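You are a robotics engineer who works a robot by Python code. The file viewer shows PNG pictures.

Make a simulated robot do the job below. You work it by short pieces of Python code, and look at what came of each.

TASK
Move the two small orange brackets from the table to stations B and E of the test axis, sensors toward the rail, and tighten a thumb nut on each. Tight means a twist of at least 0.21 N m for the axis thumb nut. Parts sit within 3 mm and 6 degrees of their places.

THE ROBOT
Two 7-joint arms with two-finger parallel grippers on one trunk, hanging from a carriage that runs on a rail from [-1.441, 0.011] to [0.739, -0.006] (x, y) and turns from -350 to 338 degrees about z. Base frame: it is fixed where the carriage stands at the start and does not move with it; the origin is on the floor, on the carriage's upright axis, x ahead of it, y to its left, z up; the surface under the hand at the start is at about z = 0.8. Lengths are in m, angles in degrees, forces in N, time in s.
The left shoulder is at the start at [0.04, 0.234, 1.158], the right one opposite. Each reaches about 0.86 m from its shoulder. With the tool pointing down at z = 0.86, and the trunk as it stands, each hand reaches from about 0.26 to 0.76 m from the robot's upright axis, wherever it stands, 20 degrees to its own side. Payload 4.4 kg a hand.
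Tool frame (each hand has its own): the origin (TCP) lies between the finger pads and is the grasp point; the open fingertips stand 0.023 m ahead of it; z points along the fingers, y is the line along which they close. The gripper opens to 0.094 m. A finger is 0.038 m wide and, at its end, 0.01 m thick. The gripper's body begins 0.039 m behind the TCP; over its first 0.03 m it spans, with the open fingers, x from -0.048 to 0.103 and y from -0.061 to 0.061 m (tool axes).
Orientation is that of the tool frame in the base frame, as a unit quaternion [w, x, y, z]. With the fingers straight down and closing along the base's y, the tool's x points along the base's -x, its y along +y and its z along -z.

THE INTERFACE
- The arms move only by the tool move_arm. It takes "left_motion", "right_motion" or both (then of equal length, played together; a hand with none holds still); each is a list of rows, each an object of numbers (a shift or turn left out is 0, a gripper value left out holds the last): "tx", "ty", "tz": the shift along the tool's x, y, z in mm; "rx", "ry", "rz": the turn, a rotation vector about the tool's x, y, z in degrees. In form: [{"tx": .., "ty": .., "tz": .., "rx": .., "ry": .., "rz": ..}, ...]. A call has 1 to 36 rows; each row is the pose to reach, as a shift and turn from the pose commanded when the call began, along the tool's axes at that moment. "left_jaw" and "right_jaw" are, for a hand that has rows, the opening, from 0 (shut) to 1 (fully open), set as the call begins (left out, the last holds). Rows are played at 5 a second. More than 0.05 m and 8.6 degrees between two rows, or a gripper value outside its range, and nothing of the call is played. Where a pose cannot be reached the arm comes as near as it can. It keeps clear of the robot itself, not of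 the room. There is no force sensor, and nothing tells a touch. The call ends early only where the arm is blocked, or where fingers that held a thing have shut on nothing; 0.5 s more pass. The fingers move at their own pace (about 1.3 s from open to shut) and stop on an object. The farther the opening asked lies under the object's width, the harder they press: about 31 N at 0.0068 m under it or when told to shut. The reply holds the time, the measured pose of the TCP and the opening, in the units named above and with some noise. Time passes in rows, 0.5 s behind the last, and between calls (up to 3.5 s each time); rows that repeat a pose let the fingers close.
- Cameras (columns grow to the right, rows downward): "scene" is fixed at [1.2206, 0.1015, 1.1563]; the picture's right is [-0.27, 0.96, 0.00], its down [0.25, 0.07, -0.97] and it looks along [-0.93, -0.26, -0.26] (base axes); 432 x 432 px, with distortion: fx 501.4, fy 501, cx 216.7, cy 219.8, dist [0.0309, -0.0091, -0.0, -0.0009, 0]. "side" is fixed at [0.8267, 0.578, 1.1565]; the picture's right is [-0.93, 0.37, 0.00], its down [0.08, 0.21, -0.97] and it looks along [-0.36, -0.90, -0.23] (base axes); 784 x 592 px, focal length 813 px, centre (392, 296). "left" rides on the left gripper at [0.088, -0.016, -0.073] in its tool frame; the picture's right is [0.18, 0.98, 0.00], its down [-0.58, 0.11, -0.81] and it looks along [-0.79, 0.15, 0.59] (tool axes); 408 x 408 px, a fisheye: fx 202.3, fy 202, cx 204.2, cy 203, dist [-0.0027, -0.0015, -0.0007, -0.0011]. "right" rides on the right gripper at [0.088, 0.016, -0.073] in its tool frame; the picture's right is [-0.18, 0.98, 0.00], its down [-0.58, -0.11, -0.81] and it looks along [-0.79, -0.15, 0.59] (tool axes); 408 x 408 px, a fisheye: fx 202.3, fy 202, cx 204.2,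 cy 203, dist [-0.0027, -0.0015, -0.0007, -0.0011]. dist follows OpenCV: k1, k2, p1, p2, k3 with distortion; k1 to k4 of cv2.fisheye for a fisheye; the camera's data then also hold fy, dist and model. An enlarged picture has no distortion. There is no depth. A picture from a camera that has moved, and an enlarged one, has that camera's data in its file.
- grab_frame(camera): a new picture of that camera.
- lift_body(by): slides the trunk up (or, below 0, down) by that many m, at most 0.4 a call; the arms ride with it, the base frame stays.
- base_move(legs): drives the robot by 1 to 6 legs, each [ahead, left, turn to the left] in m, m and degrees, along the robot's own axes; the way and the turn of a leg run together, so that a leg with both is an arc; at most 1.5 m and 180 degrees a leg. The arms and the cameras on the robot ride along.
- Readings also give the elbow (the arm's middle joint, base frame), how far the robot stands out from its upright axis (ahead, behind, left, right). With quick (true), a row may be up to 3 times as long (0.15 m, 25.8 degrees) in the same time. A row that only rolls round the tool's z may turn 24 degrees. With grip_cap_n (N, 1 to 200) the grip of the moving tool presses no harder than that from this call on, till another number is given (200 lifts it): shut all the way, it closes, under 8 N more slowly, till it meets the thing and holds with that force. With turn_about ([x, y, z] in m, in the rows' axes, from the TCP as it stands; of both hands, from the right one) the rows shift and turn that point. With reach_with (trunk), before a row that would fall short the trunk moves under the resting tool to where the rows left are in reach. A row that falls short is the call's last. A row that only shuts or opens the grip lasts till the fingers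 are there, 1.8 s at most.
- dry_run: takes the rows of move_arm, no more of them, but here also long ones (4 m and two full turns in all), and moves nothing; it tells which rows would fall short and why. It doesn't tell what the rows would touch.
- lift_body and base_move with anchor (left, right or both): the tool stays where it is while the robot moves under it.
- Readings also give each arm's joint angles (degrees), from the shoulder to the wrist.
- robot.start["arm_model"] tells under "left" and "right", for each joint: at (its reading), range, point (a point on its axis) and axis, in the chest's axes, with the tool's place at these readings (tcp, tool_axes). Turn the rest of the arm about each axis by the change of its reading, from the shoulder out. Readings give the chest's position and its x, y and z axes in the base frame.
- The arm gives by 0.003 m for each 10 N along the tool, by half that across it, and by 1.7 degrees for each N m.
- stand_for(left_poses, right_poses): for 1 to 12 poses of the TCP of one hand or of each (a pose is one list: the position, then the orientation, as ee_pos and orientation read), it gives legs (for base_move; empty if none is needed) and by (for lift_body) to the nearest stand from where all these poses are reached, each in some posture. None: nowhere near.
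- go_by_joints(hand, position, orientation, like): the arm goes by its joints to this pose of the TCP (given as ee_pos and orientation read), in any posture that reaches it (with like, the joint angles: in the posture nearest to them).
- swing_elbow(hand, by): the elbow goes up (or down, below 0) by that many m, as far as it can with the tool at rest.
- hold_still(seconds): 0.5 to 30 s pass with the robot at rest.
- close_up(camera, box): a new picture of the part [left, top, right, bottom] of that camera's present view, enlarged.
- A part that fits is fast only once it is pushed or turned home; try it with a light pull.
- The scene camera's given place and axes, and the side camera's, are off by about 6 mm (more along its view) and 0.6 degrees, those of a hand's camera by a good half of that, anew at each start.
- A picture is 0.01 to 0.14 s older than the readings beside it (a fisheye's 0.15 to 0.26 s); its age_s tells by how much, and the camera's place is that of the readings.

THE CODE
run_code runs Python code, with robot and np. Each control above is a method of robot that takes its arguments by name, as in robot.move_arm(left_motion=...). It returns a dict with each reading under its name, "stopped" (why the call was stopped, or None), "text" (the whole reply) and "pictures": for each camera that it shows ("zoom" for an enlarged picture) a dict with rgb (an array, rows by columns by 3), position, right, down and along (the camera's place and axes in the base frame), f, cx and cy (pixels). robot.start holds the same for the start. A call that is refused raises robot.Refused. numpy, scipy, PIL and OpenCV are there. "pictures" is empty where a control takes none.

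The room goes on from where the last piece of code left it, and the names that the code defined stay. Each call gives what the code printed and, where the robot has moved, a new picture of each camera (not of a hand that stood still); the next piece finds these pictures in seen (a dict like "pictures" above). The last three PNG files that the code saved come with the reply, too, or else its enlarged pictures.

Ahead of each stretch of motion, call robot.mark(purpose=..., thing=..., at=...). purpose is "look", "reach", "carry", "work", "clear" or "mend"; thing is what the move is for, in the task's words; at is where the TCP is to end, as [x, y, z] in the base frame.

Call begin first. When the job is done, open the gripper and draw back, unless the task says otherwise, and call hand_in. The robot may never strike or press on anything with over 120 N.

Request:
begin()

```text
The code runs in /workdir/runs/start0.
time: 0.0
left_ee_pos: [0.5315, 0.0895, 1.0863]
left_orientation: [0.0, 0.0, 1.0, -0.001]
left_gripper_width: 0.0938
left_joint angles: [80.6, 22.7, -61.6, 94.8, 82.7, -115.2, 68.3]
left_elbow: [0.3913, 0.354, 1.1138]
right_ee_pos: [0.513, -0.3025, 1.1377]
right_orientation: [0.0, 0.0, 1.0, 0.0]
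right_gripper_width: 0.0939
right_joint angles: [87.2, 50.6, -62.6, 100.1, 92.7, -115.2, 49.6]
right_elbow: [0.2984, -0.5037, 1.1587]
trunk travel left (down, up): [-0.295, 0.475]
robot x, y, heading: [-0.0011, -0.0003, 0.3]
stands out: [0.582, 0.094, 0.432, 0.587]
chest position: [-0.0014, 0.0003, 1.1572]
chest axes: [[1.0, 0.0, 0.0], [0.0, 1.0, 0.0], [0.0, 0.0, 1.0]]
at 0 s; pictures: scene, right, left, side
```

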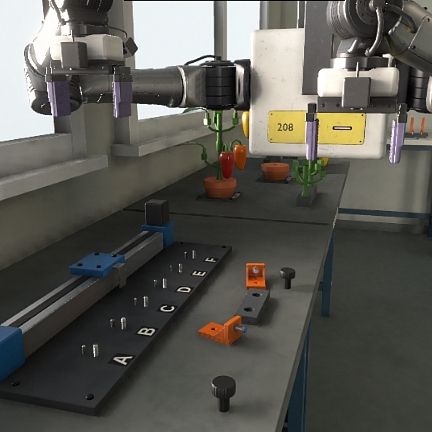

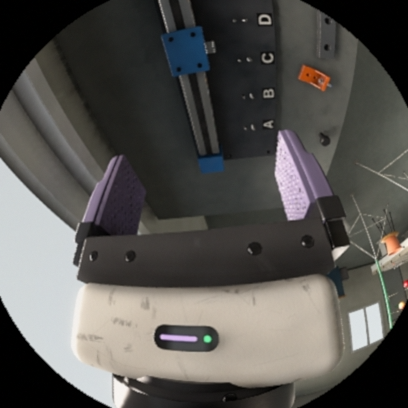

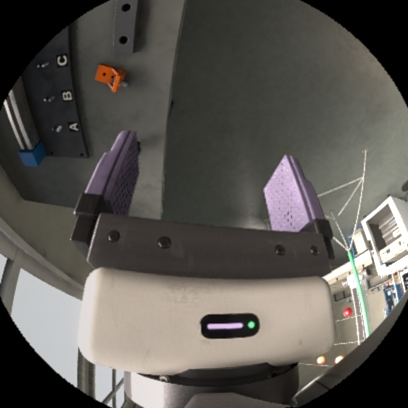

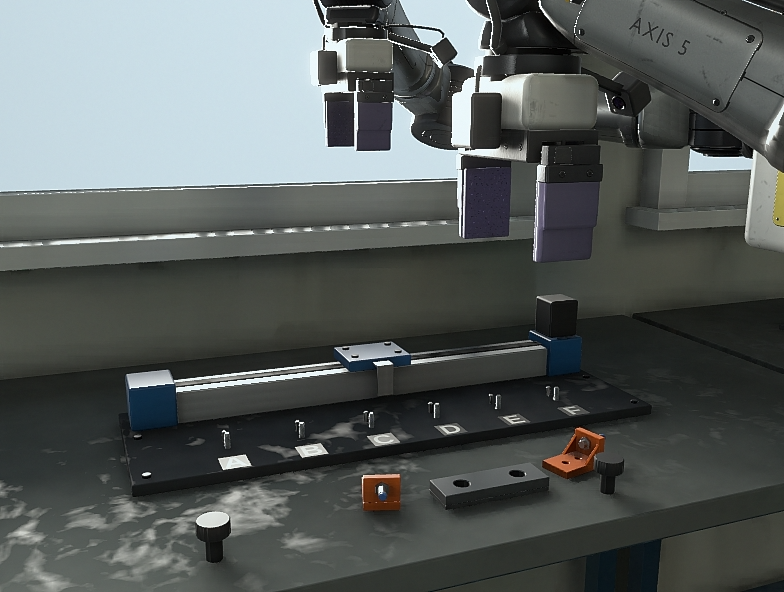

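```python
from PIL import Image
print(robot.start.keys())
print(robot.start['arm_model'])
for k,v in robot.start['pictures'].items():
    print(k,{a:b for a,b in v.items() if a!='rgb'})
def cu(cam,box,name):
    r=robot.close_up(camera=cam,box=box)
    p=r['pictures']['zoom']
    Image.fromarray(p['rgb']).save(name+'.png')
    print(p['rgb'].shape,{a:b for a,b in p.items() if a!='rgb'})
    return p
z1=cu('side',[520,400,650,510],'z1')
z2=cu('side',[320,430,450,540],'z2')
z3=cu('scene',[180,250,310,360],'z3')
```

```text
dict_keys(['stopped', 'text', 'time', 'left_ee_pos', 'left_orientation', 'left_gripper_width', 'left_joint angles', 'left_elbow', 'right_ee_pos', 'right_orientation', 'right_gripper_width', 'right_joint angles', 'right_elbow', 'trunk travel left (down, up)', 'robot x, y, heading', 'stands out', 'chest position', 'chest axes', 'pictures', 'arm_model'])
{'left': {'at': [80.64, 22.73, -61.61, 94.78, 82.69, -115.17, 68.25], 'range': [[-66.0, 170.0], [-23.0, 147.0], [-147.0, 147.0], [2.0, 144.0], [-164.0, 164.0], [-115.0, 115.0], [-172.0, 172.0]], 'point': [[0.04, 0.1614, 0.0], [0.04, 0.2343, 0.0], [0.1422, 0.2778, -0.0168], [0.3937, 0.3537, -0.0432], [0.4581, 0.2761, -0.0025], [0.5324, 0.09, 0.0915], [0.5324, 0.09, 0.0365]], 'axis': [[0.0, -1.0, 0.0], [0.1626, 0.0, 0.9867], [-0.91, -0.3864, 0.15], [0.0383, -0.4386, -0.8979], [-0.3355, 0.8407, -0.425], [-0.9287, -0.3707, -0.0001], [0.0, -0.0004, 1.0]], 'slides': [False, False, False, False, False, False, False], 'tcp': [0.5324, 0.09, -0.0705], 'tool_axes': [[-1.0, -0.0002, 0.0], [-0.0002, 1.0, 0.0004], [0.0, 0.0004, -1.0]]}, 'right': {'at': [87.16, 50.59, -62.58, 100.08, 92.73, -115.17, 49.62], 'range': [[-66.0, 170.0], [-23.0, 147.0], [-147.0, 147.0], [2.0, 144.0], [-164.0, 164.0], [-115.0, 115.0], [-172.0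, 172.0]], 'point': [[0.04, -0.1614, 0.0], [0.04, -0.2344, 0.0], [0.1112, -0.3212, -0.0035], [0.2996, -0.5061, 0.0016], [0.384, -0.4549, 0.0472], [0.5137, -0.3022, 0.1412], [0.5137, -0.3022, 0.0862]], 'axis': [[0.0, -1.0, 0.0], [-0.0495, 0.0, -0.9988], [0.6341, -0.7727, -0.0314], [-0.3114, -0.2923, 0.9042], [0.5859, 0.6901, 0.4249], [0.7622, -0.6474, 0.0005], [0.0001, -0.0007, -1.0]], 'slides': [False, False, False, False, False, False, False], 'tcp': [0.5137, -0.3023, -0.0208], 'tool_axes': [[-1.0, -0.0006, -0.0001], [-0.0006, 1.0, -0.0007], [0.0001, -0.0007, -1.0]]}}
scene {'position': array([1.2206, 0.1015, 1.1563]), 'right': array([-0.2689,  0.9632,  0.    ]), 'down': array([ 0.2515,  0.0702, -0.9653]), 'along': array([-0.9298, -0.2595, -0.2611]), 'f': 501.4, 'cx': 216.7, 'cy': 219.8, 'fy': 501.0, 'dist': array([ 0.0309, -0.0091, -0.    , -0.0009,  0.    ]), 'model': 'radial', 'age_s': 0.04}
right {'position': array([ 0.4257, -0.286 ,  1.2098]), 'right': array([ 1.841e-01,  9.829e-01, -5.000e-04]), 'down': array([ 0.5808, -0.1083,  0.8068]), 'along': array([ 0.793 , -0.1488, -0.5908]), 'f': 202.3, 'cx': 204.2, 'cy': 203.0, 'fy': 202.0, 'dist': array([-0.0027, -0.0015, -0.0007, -0.0011]), 'model': 'fisheye', 'age_s': 0.223}
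left {'position': array([0.4458, 0.0743, 1.1609]), 'right': array([-0.1863,  0.9825,  0.0013]), 'down': array([0.5816, 0.1092, 0.8061]), 'along': array([ 0.7919,  0.1509, -0.5918]), 'f': 202.3, 'cx': 204.2, 'cy': 203.0, 'fy': 202.0, 'dist': array([-0.0027, -0.0015, -0.0007, -0.0011]), 'model': 'fisheye', 'age_s': 0.222}
side {'position': array([0.8267, 0.578 , 1.1565]), 'right': array([-0.928 ,  0.3726,  0.    ]), 'down': array([ 0.0844,  0.2101, -0.974 ]), 'along': array([-0.3629, -0.9039, -0.2264]), 'f': 813.3, 'cx': 392.0, 'cy': 296.0, 'age_s': 0.048}
(592, 784, 3) {'position': array([0.8267, 0.578 , 1.1565]), 'right': array([-0.928 ,  0.3726,  0.    ]), 'down': array([ 0.0844,  0.2101, -0.974 ]), 'along': array([-0.3629, -0.9039, -0.2264]), 'f': 4376.8, 'cx': -646.7, 'cy': -559.7, 'age_s': 0.048}
(592, 784, 3) {'position': array([0.8267, 0.578 , 1.1565]), 'right': array([-0.928 ,  0.3726,  0.    ]), 'down': array([ 0.0844,  0.2101, -0.974 ]), 'along': array([-0.3629, -0.9039, -0.2264]), 'f': 4376.8, 'cx': 429.7, 'cy': -721.2, 'age_s': 0.048}
(432, 432, 3) {'position': array([1.2206, 0.1015, 1.1563]), 'right': array([-0.2689,  0.9632,  0.    ]), 'down': array([ 0.2515,  0.0702, -0.9653]), 'along': array([-0.9298, -0.2595, -0.2611]), 'f': 1666.6, 'cx': 122.0, 'cy': -67.0, 'age_s': 0.04}
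at 0 s; pictures: z1.png, z2.png, z3.png
```

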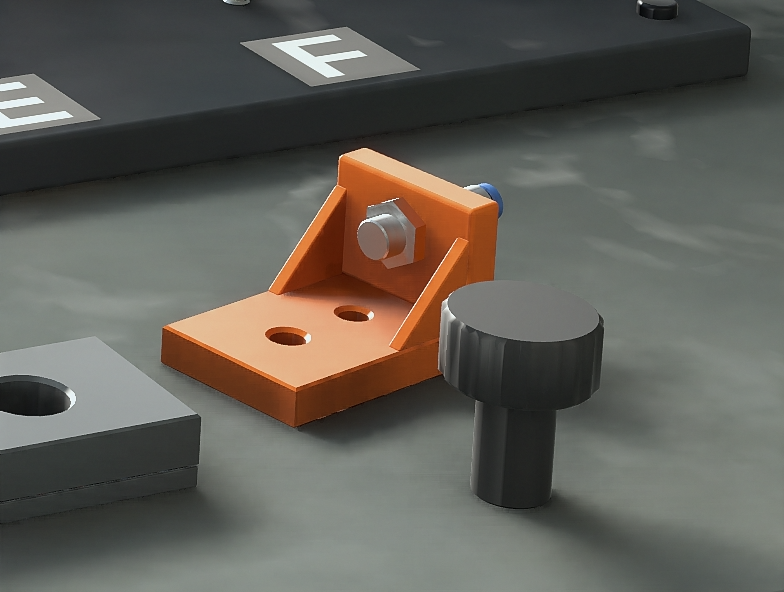

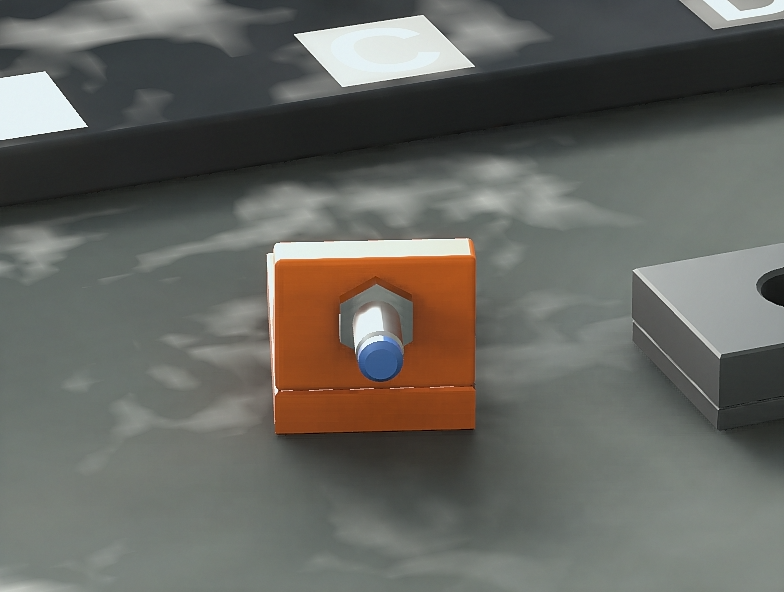

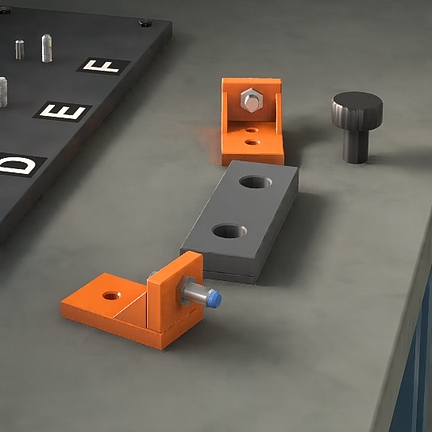

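```python
z4=cu('side',[255,380,385,478],'z4')
z5=cu('side',[440,355,570,453],'z5')
z6=cu('scene',[70,290,170,390],'z6')
```

```text
(592, 784, 3) {'position': array([0.8267, 0.578 , 1.1565]), 'right': array([-0.928 ,  0.3726,  0.    ]), 'down': array([ 0.0844,  0.2101, -0.974 ]), 'along': array([-0.3629, -0.9039, -0.2264]), 'f': 4904.5, 'cx': 826.2, 'cy': -506.1, 'age_s': 0.048}
(592, 784, 3) {'position': array([0.8267, 0.578 , 1.1565]), 'right': array([-0.928 ,  0.3726,  0.    ]), 'down': array([ 0.0844,  0.2101, -0.974 ]), 'along': array([-0.3629, -0.9039, -0.2264]), 'f': 4904.5, 'cx': -289.5, 'cy': -355.3, 'age_s': 0.048}
(432, 432, 3) {'position': array([1.2206, 0.1015, 1.1563]), 'right': array([-0.2689,  0.9632,  0.    ]), 'down': array([ 0.2515,  0.0702, -0.9653]), 'along': array([-0.9298, -0.2595, -0.2611]), 'f': 2172.9, 'cx': 633.1, 'cy': -303.3, 'age_s': 0.04}
at 0 s; pictures: z4.png, z5.png, z6.png
```

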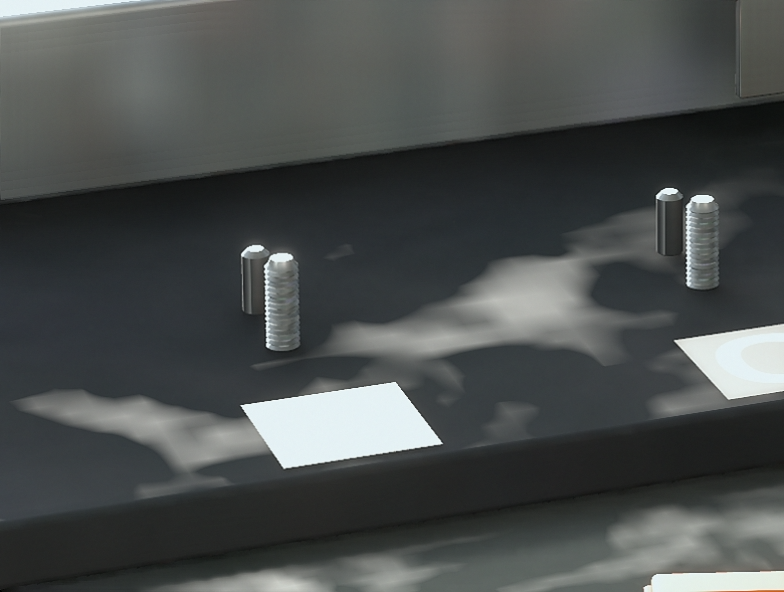

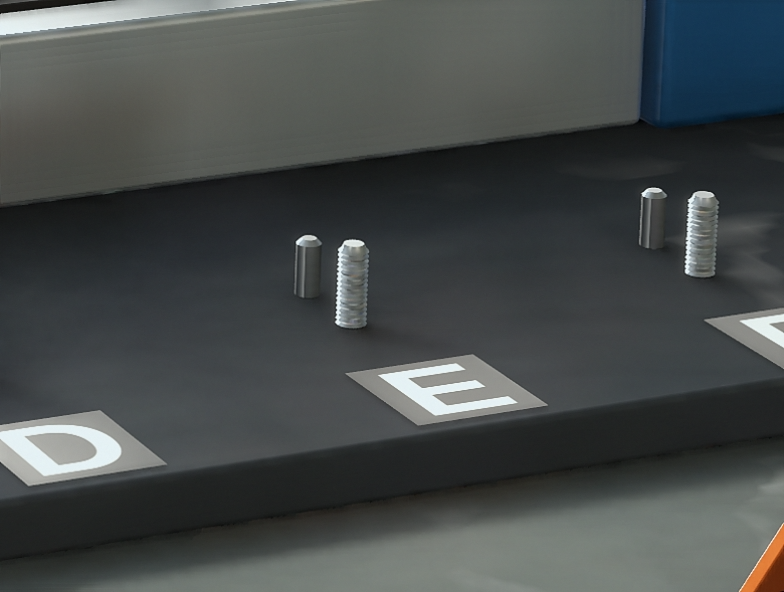

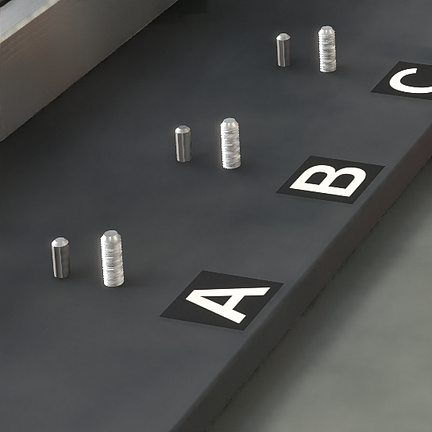

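```python
z7=cu('right',[210,10,350,150],'z7')
z8=cu('left',[20,20,160,160],'z8')
z9=cu('scene',[145,225,225,305],'z9')
```

```text
(408, 408, 3) {'position': array([ 0.4257, -0.286 ,  1.2098]), 'right': array([ 1.841e-01,  9.829e-01, -5.000e-04]), 'down': array([ 0.5808, -0.1083,  0.8068]), 'along': array([ 0.793 , -0.1488, -0.5908]), 'f': 192.9, 'cx': -5.8, 'cy': 413.4, 'age_s': 0.223}
(408, 408, 3) {'position': array([0.4458, 0.0743, 1.1609]), 'right': array([-0.1863,  0.9825,  0.0013]), 'down': array([0.5816, 0.1092, 0.8061]), 'along': array([ 0.7919,  0.1509, -0.5918]), 'f': 212.0, 'cx': 454.4, 'cy': 454.4, 'age_s': 0.222}
(432, 432, 3) {'position': array([1.2206, 0.1015, 1.1563]), 'right': array([-0.2689,  0.9632,  0.    ]), 'down': array([ 0.2515,  0.0702, -0.9653]), 'along': array([-0.9298, -0.2595, -0.2611]), 'f': 2707.5, 'cx': 387.0, 'cy': -28.3, 'age_s': 0.04}
at 0 s; pictures: z7.png, z8.png, z9.png
```

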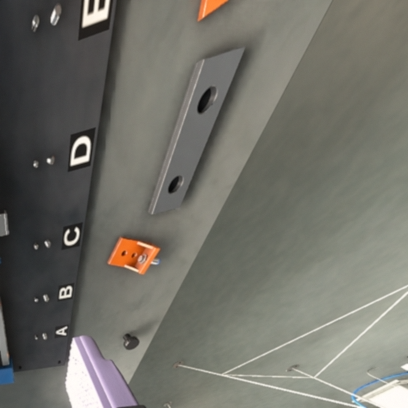

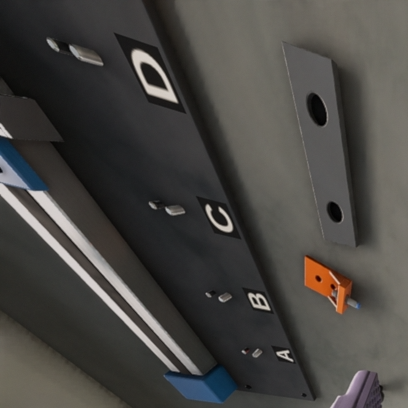

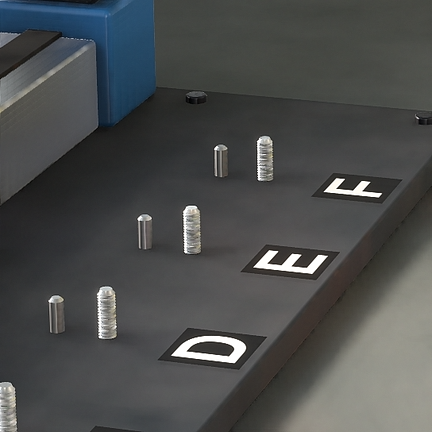

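```python
import cv2
from scipy.spatial.transform import Rotation as Rot
np.set_printoptions(precision=4,suppress=True,linewidth=160)
def camR(p):
    M=np.stack([p['right'],p['down'],p['along']],1)
    U,_,Vt=np.linalg.svd(M); return U@Vt
def ray_c(p,uv):
    u,v=uv; fx=p['f']; fy=p.get('fy',fx)
    K=np.array([[fx,0,p['cx']],[0,fy,p['cy']],[0,0,1.]])
    m=p.get('model')
    if m=='fisheye':
        x=(u-p['cx'])/fx;y=(v-p['cy'])/fy; td=np.hypot(x,y); t=td;k=p['dist']
        for i in range(20): t=td/(1+k[0]*t**2+k[1]*t**4+k[2]*t**6+k[3]*t**8)
        s=np.sin(t)/max(td,1e-9); d=np.array([x*s,y*s,np.cos(t)])
    elif m=='radial':
        xy=cv2.undistortPoints(np.array([[[u,v]]],float),K,np.array(p['dist']))[0,0]; d=np.array([xy[0],xy[1],1])
    else: d=np.array([(u-p['cx'])/fx,(v-p['cy'])/fy,1])
    return d/np.linalg.norm(d)
def ray(p,uv): return np.array(p['position'],float),camR(p)@ray_c(p,uv)
def proj_c(p,c):
    c=np.atleast_2d(c); fx=p['f']; fy=p.get('fy',fx); m=p.get('model')
    if m=='fisheye':
        r=np.hypot(c[:,0],c[:,1]); t=np.arctan2(r,c[:,2]);k=p['dist']
        td=t*(1+k[0]*t**2+k[1]*t**4+k[2]*t**6+k[3]*t**8)
        x=c[:,0]/r*td;y=c[:,1]/r*td
    else:
        x=c[:,0]/c[:,2];y=c[:,1]/c[:,2]
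        if m=='radial':
            k1,k2,p1,p2,k3=p['dist'];r2=x*x+y*y;g=1+k1*r2+k2*r2**2+k3*r2**3
            x,y=x*g+2*p1*x*y+p2*(r2+2*x*x),y*g+p1*(r2+2*y*y)+2*p2*x*y
    return np.stack([p['cx']+fx*x,p['cy']+fy*y],1)
def proj(p,X): return proj_c(p,(np.atleast_2d(X)-p['position'])@camR(p))
def tri(*obs):
    A=np.zeros((3,3));b=np.zeros(3);rs=[ray(p,uv) for p,uv in obs]
    for o,d in rs:
        M=np.eye(3)-np.outer(d,d);A+=M;b+=M@o
    X=np.linalg.solve(A,b)
    return X,[round(1000*np.linalg.norm(np.cross(X-o,d)),2) for o,d in rs]
def onz(p,uv,z):
    o,d=ray(p,uv);return o+d*(z-o[2])/d[2]
print('B stud top',tri((z4,(281.5,257)),(z6,(229.5,121))))
print('B pin top',tri((z4,(255.5,248.5)),(z6,(182,128))))
print('B stud base',tri((z4,(283,344)),(z6,(231.5,164))))
print('C stud top',tri((z4,(702.5,199)),(z6,(326.5,28.5))))
print('E stud top',tri((z5,(353.5,243)),(z9,(191,208))))
print('E pin top',tri((z5,(308.5,238)),(z9,(144,216))))
print('E stud base',tri((z5,(351,323)),(z9,(192,250))))
print('F stud top',tri((z5,(703.5,194)),(z9,(264.5,138))))
print('br2 hole big',tri((z1,(287,336)),(z3,(252,142))))
print('br2 hole small',tri((z1,(353,314)),(z3,(252,130))))
print('nut2 top',tri((z1,(523,311)),(z3,(357,99))))
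print('br1 sensor',tri((z2,(380,359)),(z3,(216,299))))
```

```text
B stud top (array([ 0.6144, -0.2086,  0.8295]), [np.float64(1.21), np.float64(1.21)])
B pin top (array([ 0.6143, -0.2264,  0.8245]), [np.float64(1.17), np.float64(1.17)])
B stud base (array([ 0.6145, -0.2086,  0.8134]), [np.float64(0.96), np.float64(0.96)])
C stud top (array([ 0.5358, -0.2073,  0.8296]), [np.float64(1.02), np.float64(1.02)])
E stud top (array([ 0.3793, -0.2046,  0.83  ]), [np.float64(0.73), np.float64(0.73)])
E pin top (array([ 0.3793, -0.2222,  0.8252]), [np.float64(0.63), np.float64(0.63)])
E stud base (array([ 0.3793, -0.2045,  0.814 ]), [np.float64(0.42), np.float64(0.42)])
F stud top (array([ 0.3015, -0.203 ,  0.8304]), [np.float64(0.53), np.float64(0.53)])
br2 hole big (array([ 0.384 , -0.0584,  0.8091]), [np.float64(0.6), np.float64(0.6)])
br2 hole small (array([ 0.3672, -0.0618,  0.8093]), [np.float64(0.6), np.float64(0.6)])
nut2 top (array([ 0.3737, -0.0034,  0.8357]), [np.float64(0.37), np.float64(0.37)])
br1 sensor (array([ 0.5903, -0.0332,  0.8222]), [np.float64(1.02), np.float64(1.02)])
at 0 s; pictures: none, as the robot has not moved
```

```python
P0=robot.start['pictures']
SZ={'scene':(432,432),'side':(784,592),'left':(408,408),'right':(408,408)}
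def zoom_at(cam,X,mag=6,name=None,base=None,up=1):
    b=base if base is not None else (P0[cam] if cam in('scene','side') else robot.grab_frame(camera=cam)['pictures'][cam])
    u,v=proj(b,np.array(X,float))[0];W,H=SZ[cam];w=int(round(W/mag));h=int(round(H/mag))
    l=int(np.clip(round(u-w/2),0,W-w));t=int(np.clip(round(v-h/2),0,H-h))
    r=robot.close_up(camera=cam,box=[l,t,l+w,t+h]);p=r['pictures']['zoom'];p['cam']=cam
    p['reply']={k:v for k,v in r.items() if k!='pictures'}
    if name:
        im=Image.fromarray(p['rgb'])
        if up>1: im=im.resize((im.width*up,im.height*up),Image.BICUBIC)
        im.save(name+'.png')
    return p
s_b1=zoom_at('scene',[0.58,-0.065,0.815],6,'a',up=2)
s_b2=zoom_at('scene',[0.375,-0.04,0.815],6,'b',up=2)
d_n1=cu('side',[150,485,280,583],'c')
print(s_b1['reply'])
```

```text
(592, 784, 3) {'position': array([0.8267, 0.578 , 1.1565]), 'right': array([-0.928 ,  0.3726,  0.    ]), 'down': array([ 0.0844,  0.2101, -0.974 ]), 'along': array([-0.3629, -0.9039, -0.2264]), 'f': 4904.5, 'cx': 1459.4, 'cy': -1139.3, 'age_s': 0.048}
{'stopped': None, 'text': '6.01 times; it has an f, cx and cy of its own', '6.01 times; it has an f, cx and cy of its own': ''}
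at 0 s; pictures: a.png, b.png, c.png
```

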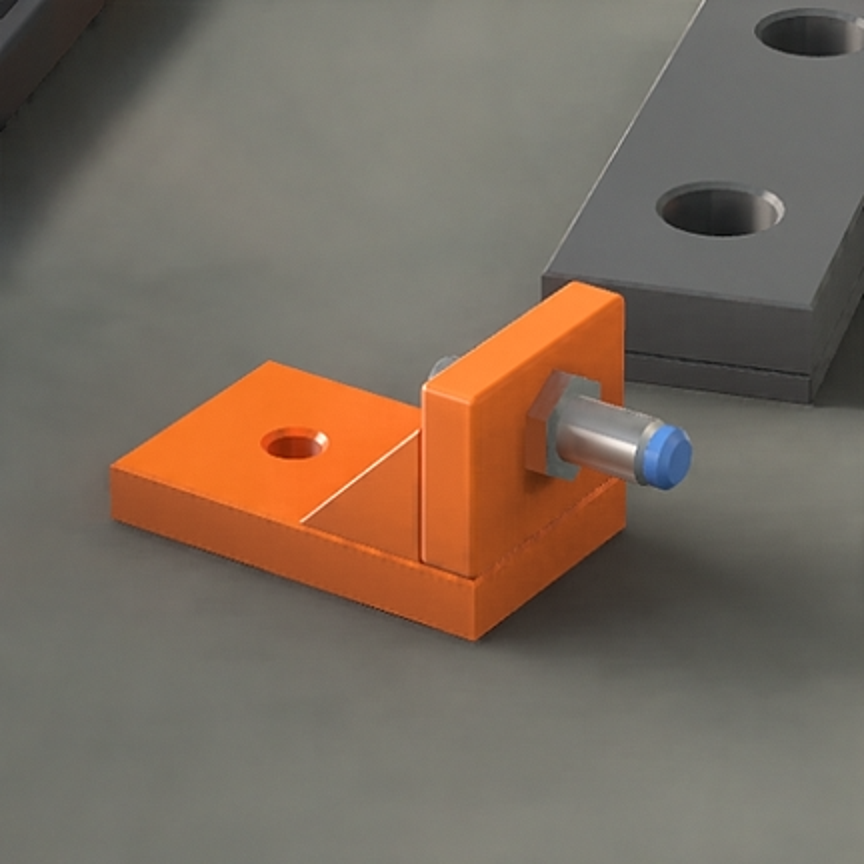

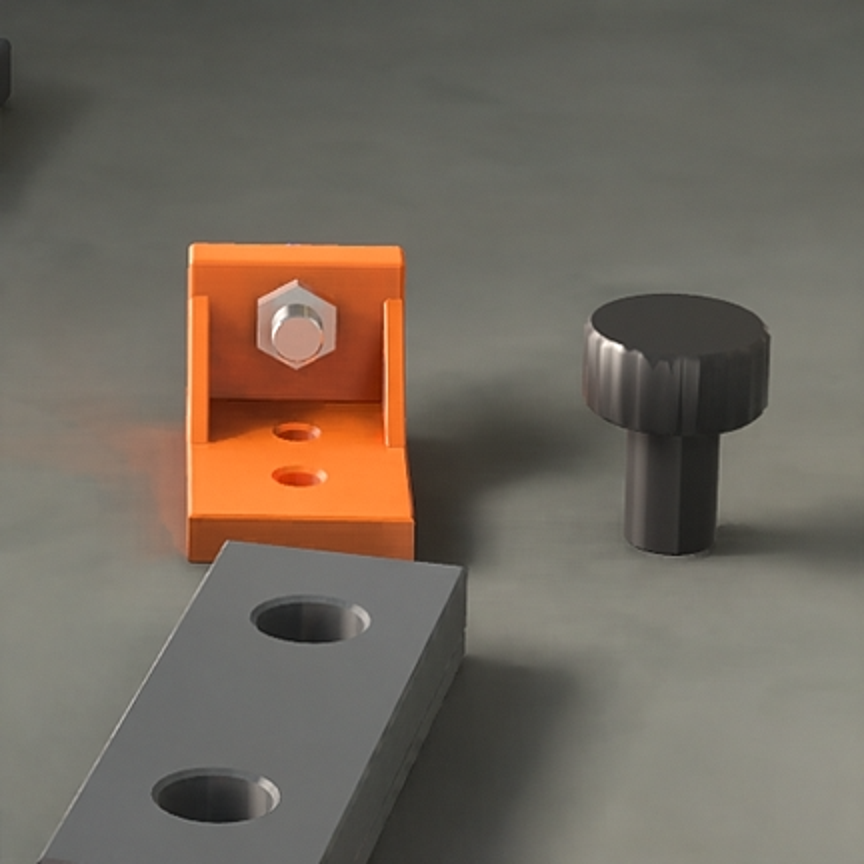

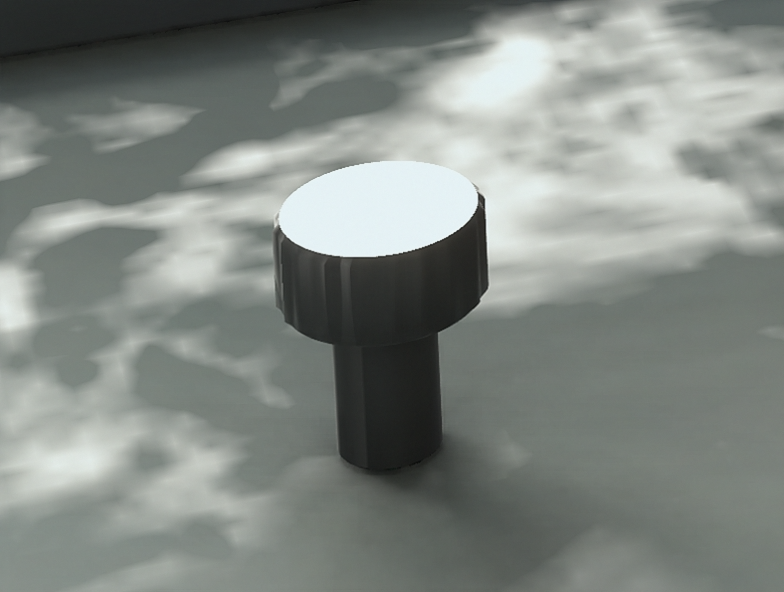

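```python
S=robot.start
d_fl=zoom_at('side',np.array(S['left_ee_pos'])+[0,0,0.005],4.5,'a')
d_fr=zoom_at('side',np.array(S['right_ee_pos'])+[0,0,0.01],6,'b')
s_fl=zoom_at('scene',np.array(S['left_ee_pos'])+[0,0,0.01],3.6,'c',up=2)
```

```text
at 0 s; pictures: a.png, b.png, c.png
```

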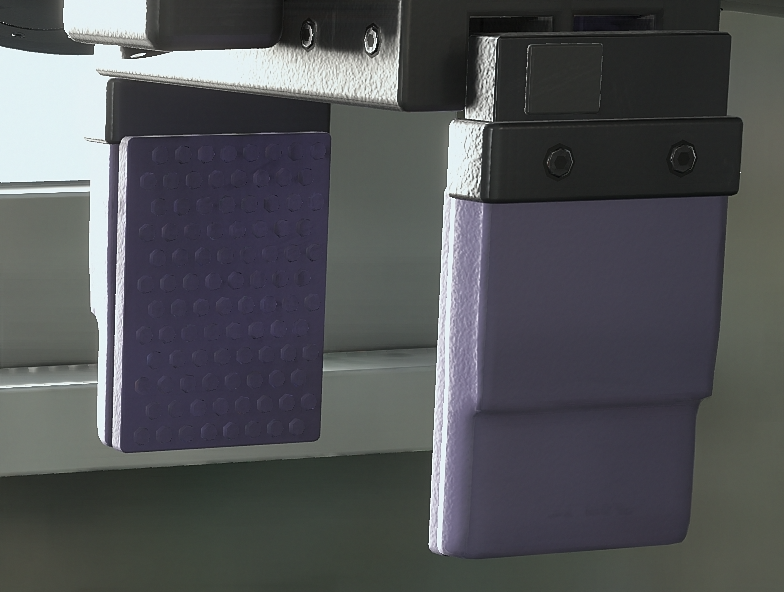

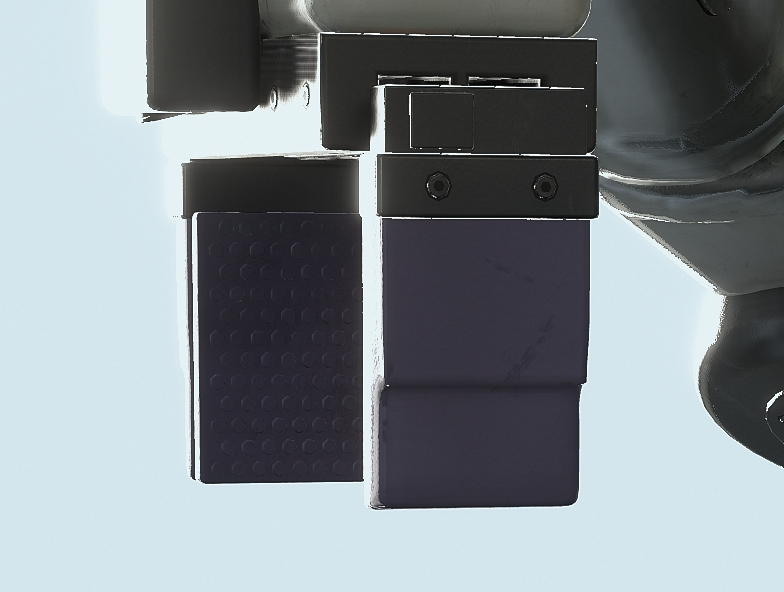

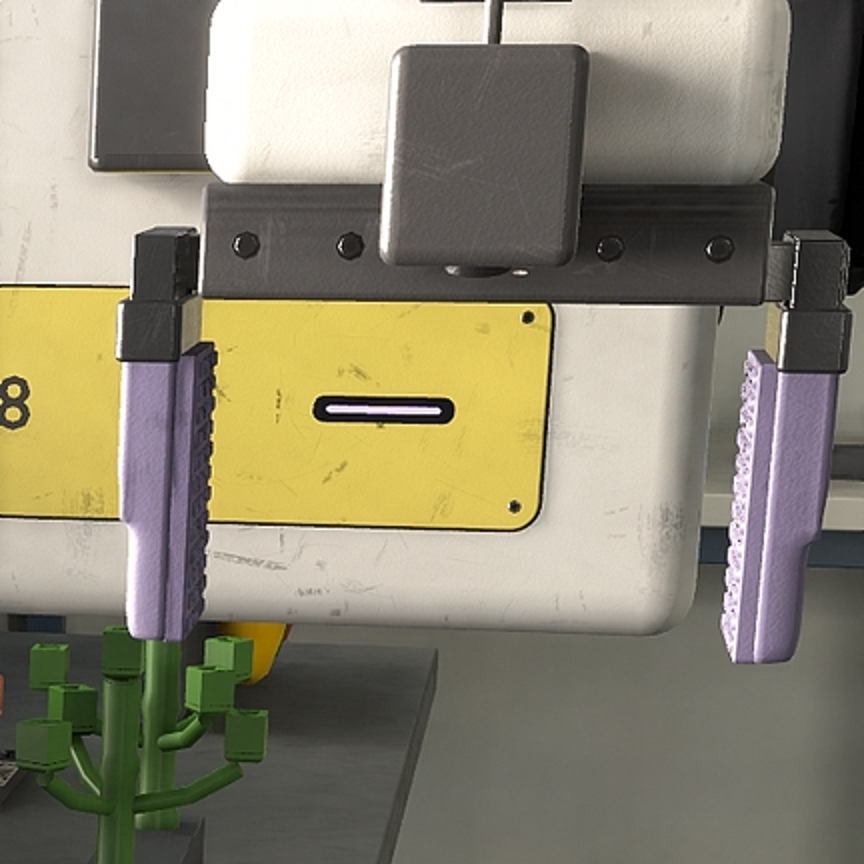

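```python
s_fr=zoom_at('scene',np.array(S['right_ee_pos'])+[0,0,0.01],4,'a',up=2)
s_n1=zoom_at('scene',onz(P0['scene'],(223,392),0.82),6,'b',up=2)
r=robot.grab_frame(camera='right'); print({k:v for k,v in r.items() if k!='pictures'}); print({k:v for k,v in r['pictures']['right'].items() if k!='rgb'})
Image.fromarray(r['pictures']['right']['rgb']).resize((1020,1020),Image.BICUBIC).save('c.png')
```

```text
{'stopped': None, 'text': 'taken', 'taken': ''}
{'position': array([ 0.4257, -0.286 ,  1.2098]), 'right': array([ 0.1841,  0.9829, -0.0005]), 'down': array([ 0.5808, -0.1083,  0.8068]), 'along': array([ 0.793 , -0.1488, -0.5908]), 'f': 202.3, 'cx': 204.2, 'cy': 203.0, 'fy': 202.0, 'dist': array([-0.0027, -0.0015, -0.0007, -0.0011]), 'model': 'fisheye', 'age_s': 0.223}
at 0 s; pictures: a.png, b.png, c.png
```

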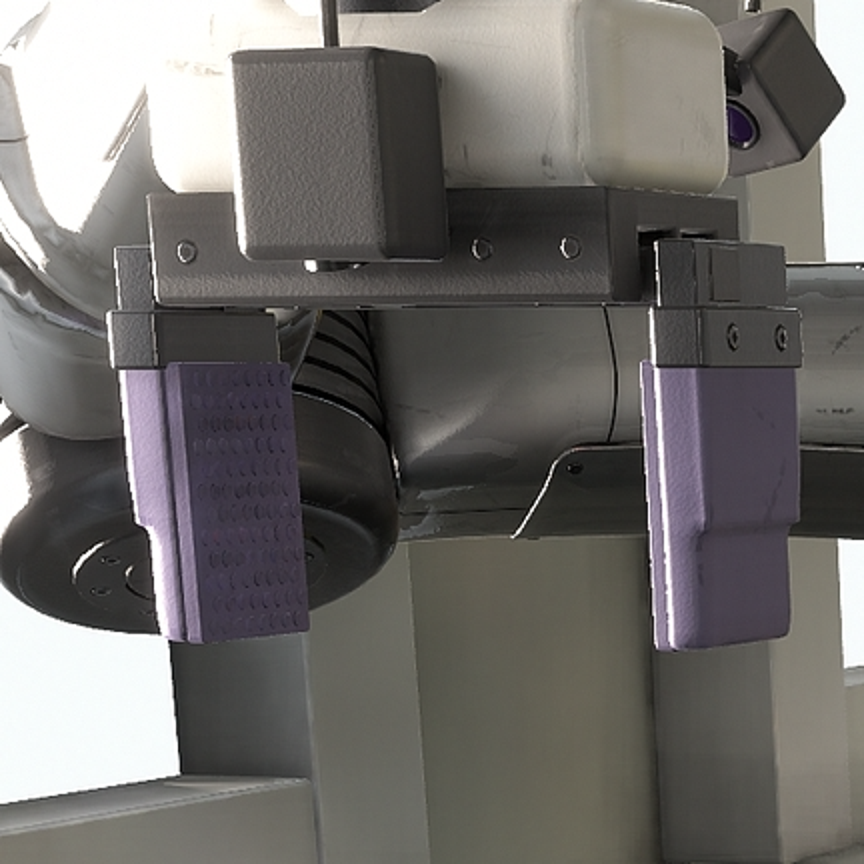

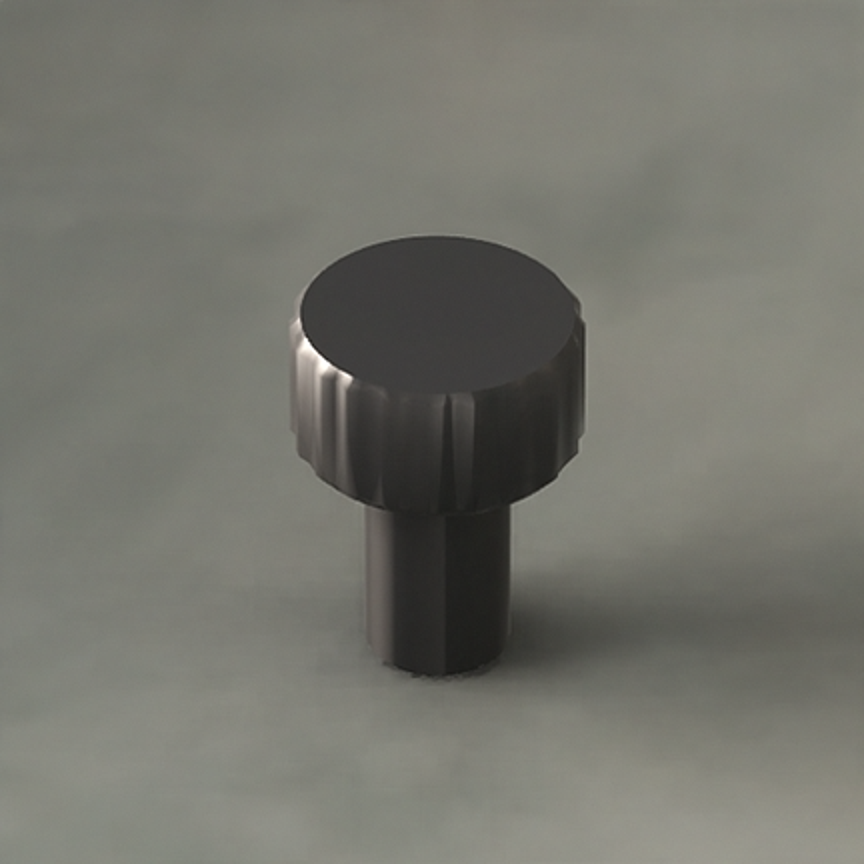

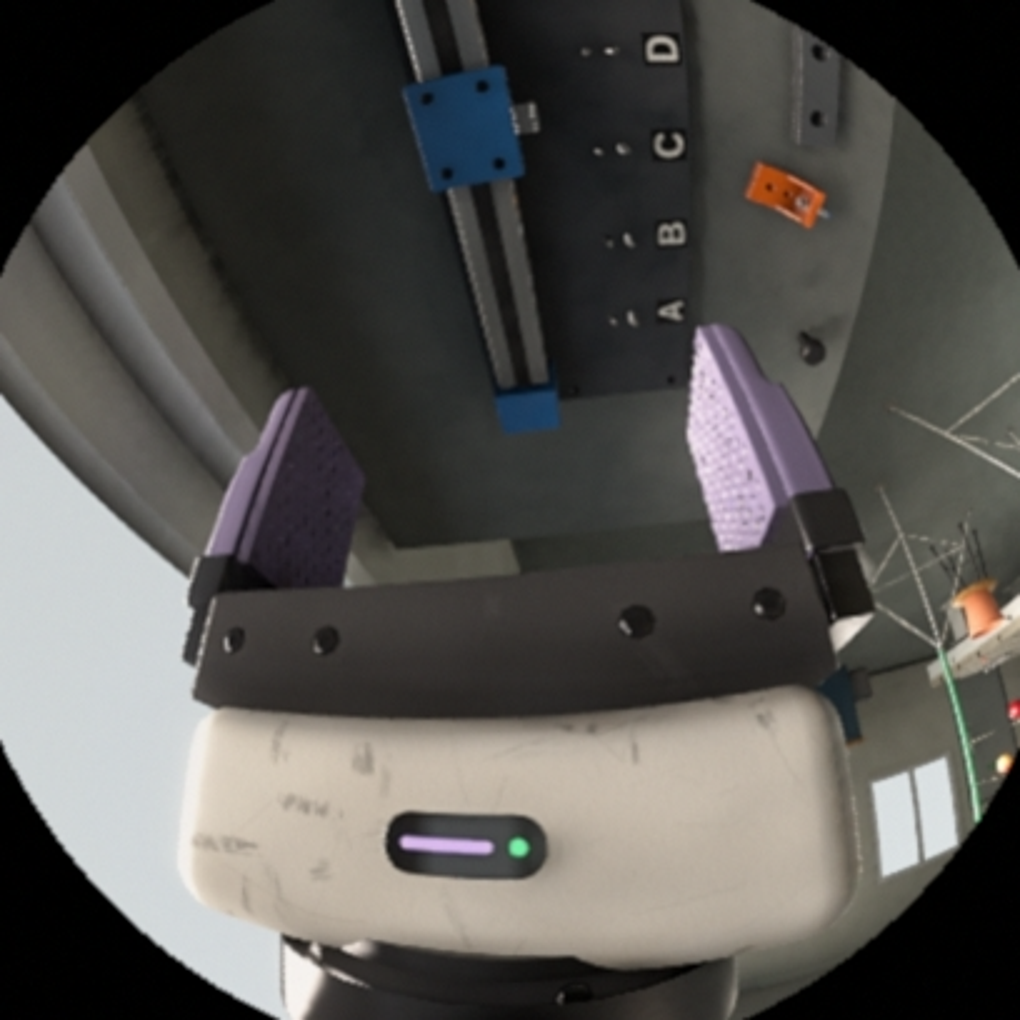

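```python
from scipy.optimize import least_squares
def q2R(q): return Rot.from_quat([q[1],q[2],q[3],q[0]]).as_matrix()
def R2q(R):
    q=Rot.from_matrix(R).as_quat(); return [float(q[3]),float(q[0]),float(q[1]),float(q[2])]
def rv(v): return cv2.Rodrigues(np.radians(np.array(v,float)))[0]
def Rz(a): return rv([0,0,a])
PAR={};PRI={};OBS=[];EXTRA=[];BASE={}
def par(n,v,s):
    v=np.atleast_1d(np.array(v,float));PAR[n]=v.copy();PRI[n]=(v.copy(),np.ones_like(v)*np.array(s,float))
# all in mm / deg
for c in('scene','side'):
    BASE[c]=(camR(P0[c]),np.array(P0[c]['position'])*1000);par(c,np.zeros(6),[5,5,9,.5,.5,.5])
def mk(r,d,a):
    M=np.stack([r,d,a],1);U,_,Vt=np.linalg.svd(M);return U@Vt
for h,sy in(('left',-16),('right',16)):
    Rt=np.array(S['arm_model'][h]['tool_axes']).T
    BASE[h]=(mk(*(Rt.T@camR(P0[h])).T),np.array([88,sy,-73.]));par(h,np.zeros(6),[3,3,4,.35,.35,.35])
def pose(P,n):
    R,t=BASE[n];return R@rv(P[n][3:]),t+R@P[n][:3]
def stop(n,r,h,s=(.8,.8,.8,.15,.15,.15)):
    BASE[n]=(q2R(r[h+'_orientation']),np.array(r[h+'_ee_pos'])*1000);par(n,np.zeros(6),s)
class Ctx:
    def __init__(s,P): s.P=P;s.c={}
    def __getitem__(s,n): return s.P[n]
    def pose(s,n):
        if n not in s.c:
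            if isinstance(n,tuple):
                R,t=s.pose(n[0]);R2,t2=s.pose(n[1]);s.c[n]=(R@R2,t+R@t2)
            else: s.c[n]=pose(s.P,n)
        return s.c[n]
    def at(s,n,x):
        R,t=s.pose(n);return t+R@np.array(x,float)
def ob(p,cam,uv,fn,up=1,sig=1.5,tag=''):
    OBS.append(({k:v for k,v in p.items() if k!='rgb'},cam,np.array(uv,float)/up,fn,sig,tag))
def solve(verbose=True,thr=2.5):
    names=list(PAR);sz=[len(PAR[n]) for n in names];ix=np.cumsum([0]+sz)
    def un(x): return {n:x[ix[i]:ix[i+1]] for i,n in enumerate(names)}
    p0=np.concatenate([PRI[n][0] for n in names]);ps=np.concatenate([PRI[n][1] for n in names])
    def f(x):
        C=Ctx(un(x));o=[]
        for p,cam,uv,fn,sig,tag in OBS:
            R,t=C.pose(cam);o.append((proj_c(p,(fn(C)-t)@R)[0]-uv)/sig)
        return np.concatenate(o+[np.atleast_1d(e(C)) for e in EXTRA]+[(x-p0)/ps])
    s=least_squares(f,np.concatenate([PAR[n] for n in names]),loss='soft_l1',f_scale=2,max_nfev=30)
    PAR.update({k:v.copy() for k,v in un(s.x).items()})
    global SD,COV,CX
    COV=np.linalg.inv(s.jac.T@s.jac);SD=un(np.sqrt(np.diag(COV)));CX=Ctx(PAR)
    e=s.fun[:2*len(OBS)].reshape(-1,2)
    if verbose:
        print('rms',np.sqrt((e**2).mean()))
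        for o,k in zip(OBS,e):
            if np.linalg.norm(k)>thr: print('  bad',o[1],o[2],o[5],k*o[4])
# bracket: Lb,Lf,W,T,H,t,d,hs,Ls,Lsb
par('bg',[16,34,16.5,7,31,7,17.7,20,52,20],4)
def bp(C,k):
    Lb,Lf,W,T,H,t,d,hs,Ls,Lsb=C['bg']
    if k=='big':return [0,0,T]
    if k=='small':return [d,0,T]
    if k=='tip':return [Ls,0,hs]
    if k=='back':return [Lsb,0,hs]
    return [{'b':-Lb,'f':Lf,'u':Lf-t}[k[0]],{'+':W,'-':-W}[k[1]],{'0':0,'T':T,'H':H}[k[2]]]
par('zt',802,10);par('zp',813,10)
par('b1',[570,-82,68],20);par('b2',[384,-58,191],20)
def onT(n,k): return lambda C: np.array([C[n][0],C[n][1],C['zt'][0]])+Rz(C[n][2])@np.array(bp(C,k))
for k,uv in {'b-T':(110,466),'b-0':(112,521),'b+T':(270,360),'f-T':(475,582),'f-0':(475,641),'f+0':(626,527),'big':(294,443),'tip':(678,461)}.items(): ob(s_b1,'scene',uv,onT('b1',k),2,1,k)
for k,uv in {'f-0':(276,434),'f+0':(476,429),'f-T':(276,392),'f+T':(476,387),'tip':(380,360),'f-H':(275,259),'f+H':(476,255),'u-H':(274,242),'u+H':(472,238)}.items(): ob(z2,'side',uv,onT('b1',k),1,1.5,k)
for k,uv in {'b-T':(296,389),'b-0':(296,427),'b+T':(162,327),'b+0':(162,363),'big':(287,336),'small':(353,314),'back':(372,240),'f+H':(364,147),'u+H':(339,155),'f-H':(498,202),'u-H':(471,210)}.items(): ob(z1,'side',uv,onT('b2',k),1,1.5,k)
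for k,uv in {'b+T':(188,517),'b-T':(414,520),'b+0':(189,562),'big':(299,476),'small':(297,432),'back':(297,339),'f+H':(188,243),'f-H':(403,246)}.items(): ob(s_b2,'scene',uv,onT('b2',k),2,1,k)
# stations: x,y of stud B, heading toward the rail, pitch ; stud h, pin h
par('ax',[614,-208,269,78.4],20);par('sh',[16,11],3)
def st(i,k):
    def fn(C):
        x,y,a,p=C['ax'];R=Rz(a)
        l={'st':[0,0,C['sh'][0]],'sb':[0,0,0],'pt':[C['bg'][6],0,C['sh'][1]],'pb':[C['bg'][6],0,0]}[k]
        return np.array([x,y,C['zp'][0]])+R@(np.array(l)+[0,-p*('ABCDEF'.index(i)-1),0])
    return fn
for p,c,L in[(z4,'side',[('B','st',281.5,257),('B','pt',255.5,248.5),('B','sb',283,344),('C','st',702.5,199),('C','pt',669.5,191)]),
 (z5,'side',[('E','st',353.5,243),('E','pt',308.5,238),('E','sb',351,323),('F','st',703.5,194),('F','pt',654,190)]),
 (z6,'scene',[('B','st',229.5,121),('B','pt',182,128),('B','sb',231.5,164),('C','st',326.5,28.5),('C','pt',283,35),('A','st',110.5,234),('A','pt',59.5,241)]),
 (z9,'scene',[('E','st',191,208),('E','pt',144,216),('E','sb',192,250),('F','st',264.5,138),('F','pt',220.5,146.5),('D','st',105.5,289),('D','pt',55.5,297.5)])]:
    for i,k,u,v in L: ob(p,c,(u,v),st(i,k),1,1.2 if c=='side' else .8,i+k)
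par('n1',[735,-25],30);par('n2',[374,-3],20);par('nh',33,4)
def nt(n): return lambda C: np.array([*C[n],C['zt'][0]+C['nh'][0]])
ob(z1,'side',(523,311),nt('n2'));ob(s_b2,'scene',(677,326),nt('n2'),2,1)
ob(d_n1,'side',(378.5,209),nt('n1'));ob(s_n1,'scene',(438,314),nt('n1'),2,1)
# fingers: half width, face offset from the opening, tip z, pad top z ; screws
par('fg',[18.5,.6,23,-30],[1,.7,.4,4]);par('fs',[10,15,-34],4)
def fp(n,w,k):
    def fn(C):
        px,dy,pz,pt=C['fg'];sx=1 if k[0]=='+' else -1;sy=1 if k[1]=='+' else -1
        ww=C[w][0] if isinstance(w,str) else w
        if k[2]=='s': return C.at(n,[sx*C['fs'][0],sy*(ww/2+C['fs'][1]),C['fs'][2]])
        return C.at(n,[sx*px,sy*(ww/2+dy),pz if k[2]=='z' else pt])
    return fn
stop('L0',S,'left');stop('R0',S,'right')
for p,c,n,up,D in[(d_fl,'side','L0',1,{'--z':(120,453),'+-z':(320,441),'--t':(127,137),'+-t':(331,132),'-+z':(428,552),'-+t':(443,190),'-+s':(559,160),'++s':(682,158)}),
 (d_fr,'side','R0',1,{'--z':(200,484),'--t':(197,213),'-+z':(364,508),'-+s':(438,185),'++s':(545,186)}),
 (s_fl,'scene','L0',2,{'--z':(183,641),'--t':(194,357),'-+z':(733,663),'-+t':(757,364)}),
 (s_fr,'scene','R0',2,{'--z':(201,643),'+-z':(308,631),'--t':(180,364),'+-t':(289,363),'-+z':(655,650),'-+t':(640,362),'-+s':(733,336),'++s':(781,338)})]:
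    for k,uv in D.items(): ob(p,c,uv,fp(n,94,k),up,2 if c=='side' else 1.2,n+k)
solve()
for n in PAR: print(n,PAR[n].round(2),SD[n].round(2))
```

```text
rms 0.45650156789684504
scene [-0.91 -6.27 -0.24 -0.07 -0.46  0.26] [1.99 0.99 2.12 0.05 0.15 0.09]
side [-0.27 -0.69  0.76  0.21  0.26 -0.14] [1.6  1.33 2.19 0.09 0.12 0.07]
left [ 0. -0.  0. -0. -0. -0.] [3.   3.   4.   0.35 0.35 0.35]
right [ 0. -0. -0.  0.  0. -0.] [3.   3.   4.   0.35 0.35 0.35]
bg [15.8  37.87 16.95  7.67 31.72  7.35 18.09 21.78 55.64 22.21] [0.24 0.28 0.08 0.14 0.18 0.32 0.15 0.22 0.4  0.45]
zt [799.8] [1.07]
zp [812.65] [1.07]
b1 [565.3  -94.15  71.49] [0.72 0.83 0.26]
b2 [372.06 -69.41 193.07] [1.   0.93 0.24]
ax [ 606.38 -220.85  269.47   79.99] [0.8  0.87 0.17 0.26]
sh [16.38 11.38] [0.18 0.18]
n1 [734.01 -32.75] [0.92 0.94]
n2 [361.88 -13.58] [1.06 0.98]
nh [34.38] [0.24]
fg [ 18.94   0.84  23.01 -28.6 ] [0.17 0.2  0.39 0.46]
fs [ 10.01  15.46 -32.99] [0.17 0.37 0.48]
L0 [-0.23  0.02 -0.18  0.05  0.03 -0.03] [0.67 0.76 0.65 0.11 0.13 0.12]
R0 [ 0.14  0.1   0.32  0.14 -0.02 -0.02] [0.69 0.77 0.67 0.12 0.13 0.12]
at 0 s; pictures: none, as the robot has not moved
```

```python
def cal(p,cam):
    R,t=CX.pose(cam);q=dict(p);q['position']=t/1000;q['right'],q['down'],q['along']=R.T;return q
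sd=cal(P0['side'],'side');sc=cal(P0['scene'],'scene')
print('bar corner',tri((cal(z2,'side'),(633,270)),(cal(s_b1,'scene'),(542/2,276/2))))
print('bar corner',tri((cal(z2,'side'),(721,355)),(cal(s_b1,'scene'),(812/2,308/2))))
print('bar corner',tri((cal(z1,'side'),(96,337)),(cal(s_b2,'scene'),(226/2,541/2))))
print('bar corner',tri((cal(z1,'side'),(200,416)),(cal(s_b2,'scene'),(466/2,567/2))))
d_ax=cu('side',[320,280,660,450],'a')
s_ax=cu('scene',[40,180,200,340],'b')
Image.fromarray(s_ax['rgb']).resize((864,864),Image.BICUBIC).save('b.png')
for i in 'BE': print(i,st(i,'st')(CX),st(i,'pt')(CX))
```

```text
bar corner (array([ 0.5225, -0.0731,  0.813 ]), [np.float64(0.03), np.float64(0.03)])
bar corner (array([ 0.5226, -0.0373,  0.8132]), [np.float64(0.15), np.float64(0.15)])
bar corner (array([ 0.4126, -0.0721,  0.8131]), [np.float64(0.08), np.float64(0.08)])
bar corner (array([ 0.4129, -0.0363,  0.8131]), [np.float64(0.1), np.float64(0.1)])
(592, 784, 3) {'position': array([0.8267, 0.578 , 1.1565]), 'right': array([-0.928 ,  0.3726,  0.    ]), 'down': array([ 0.0844,  0.2101, -0.974 ]), 'along': array([-0.3629, -0.9039, -0.2264]), 'f': 1875.3, 'cx': 166.0, 'cy': 136.9, 'age_s': 0.048}
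(432, 432, 3) {'position': array([1.2206, 0.1015, 1.1563]), 'right': array([-0.2689,  0.9632,  0.    ]), 'down': array([ 0.2515,  0.0702, -0.9653]), 'along': array([-0.9298, -0.2595, -0.2611]), 'f': 1354.4, 'cx': 475.8, 'cy': 107.5, 'age_s': 0.04}
B [ 606.3786 -220.8496  829.0256] [ 606.2118 -238.9362  824.0247]
E [ 366.4061 -218.6372  829.0256] [ 366.2394 -236.7238  824.0247]
at 0 s; pictures: a.png, b.png
```

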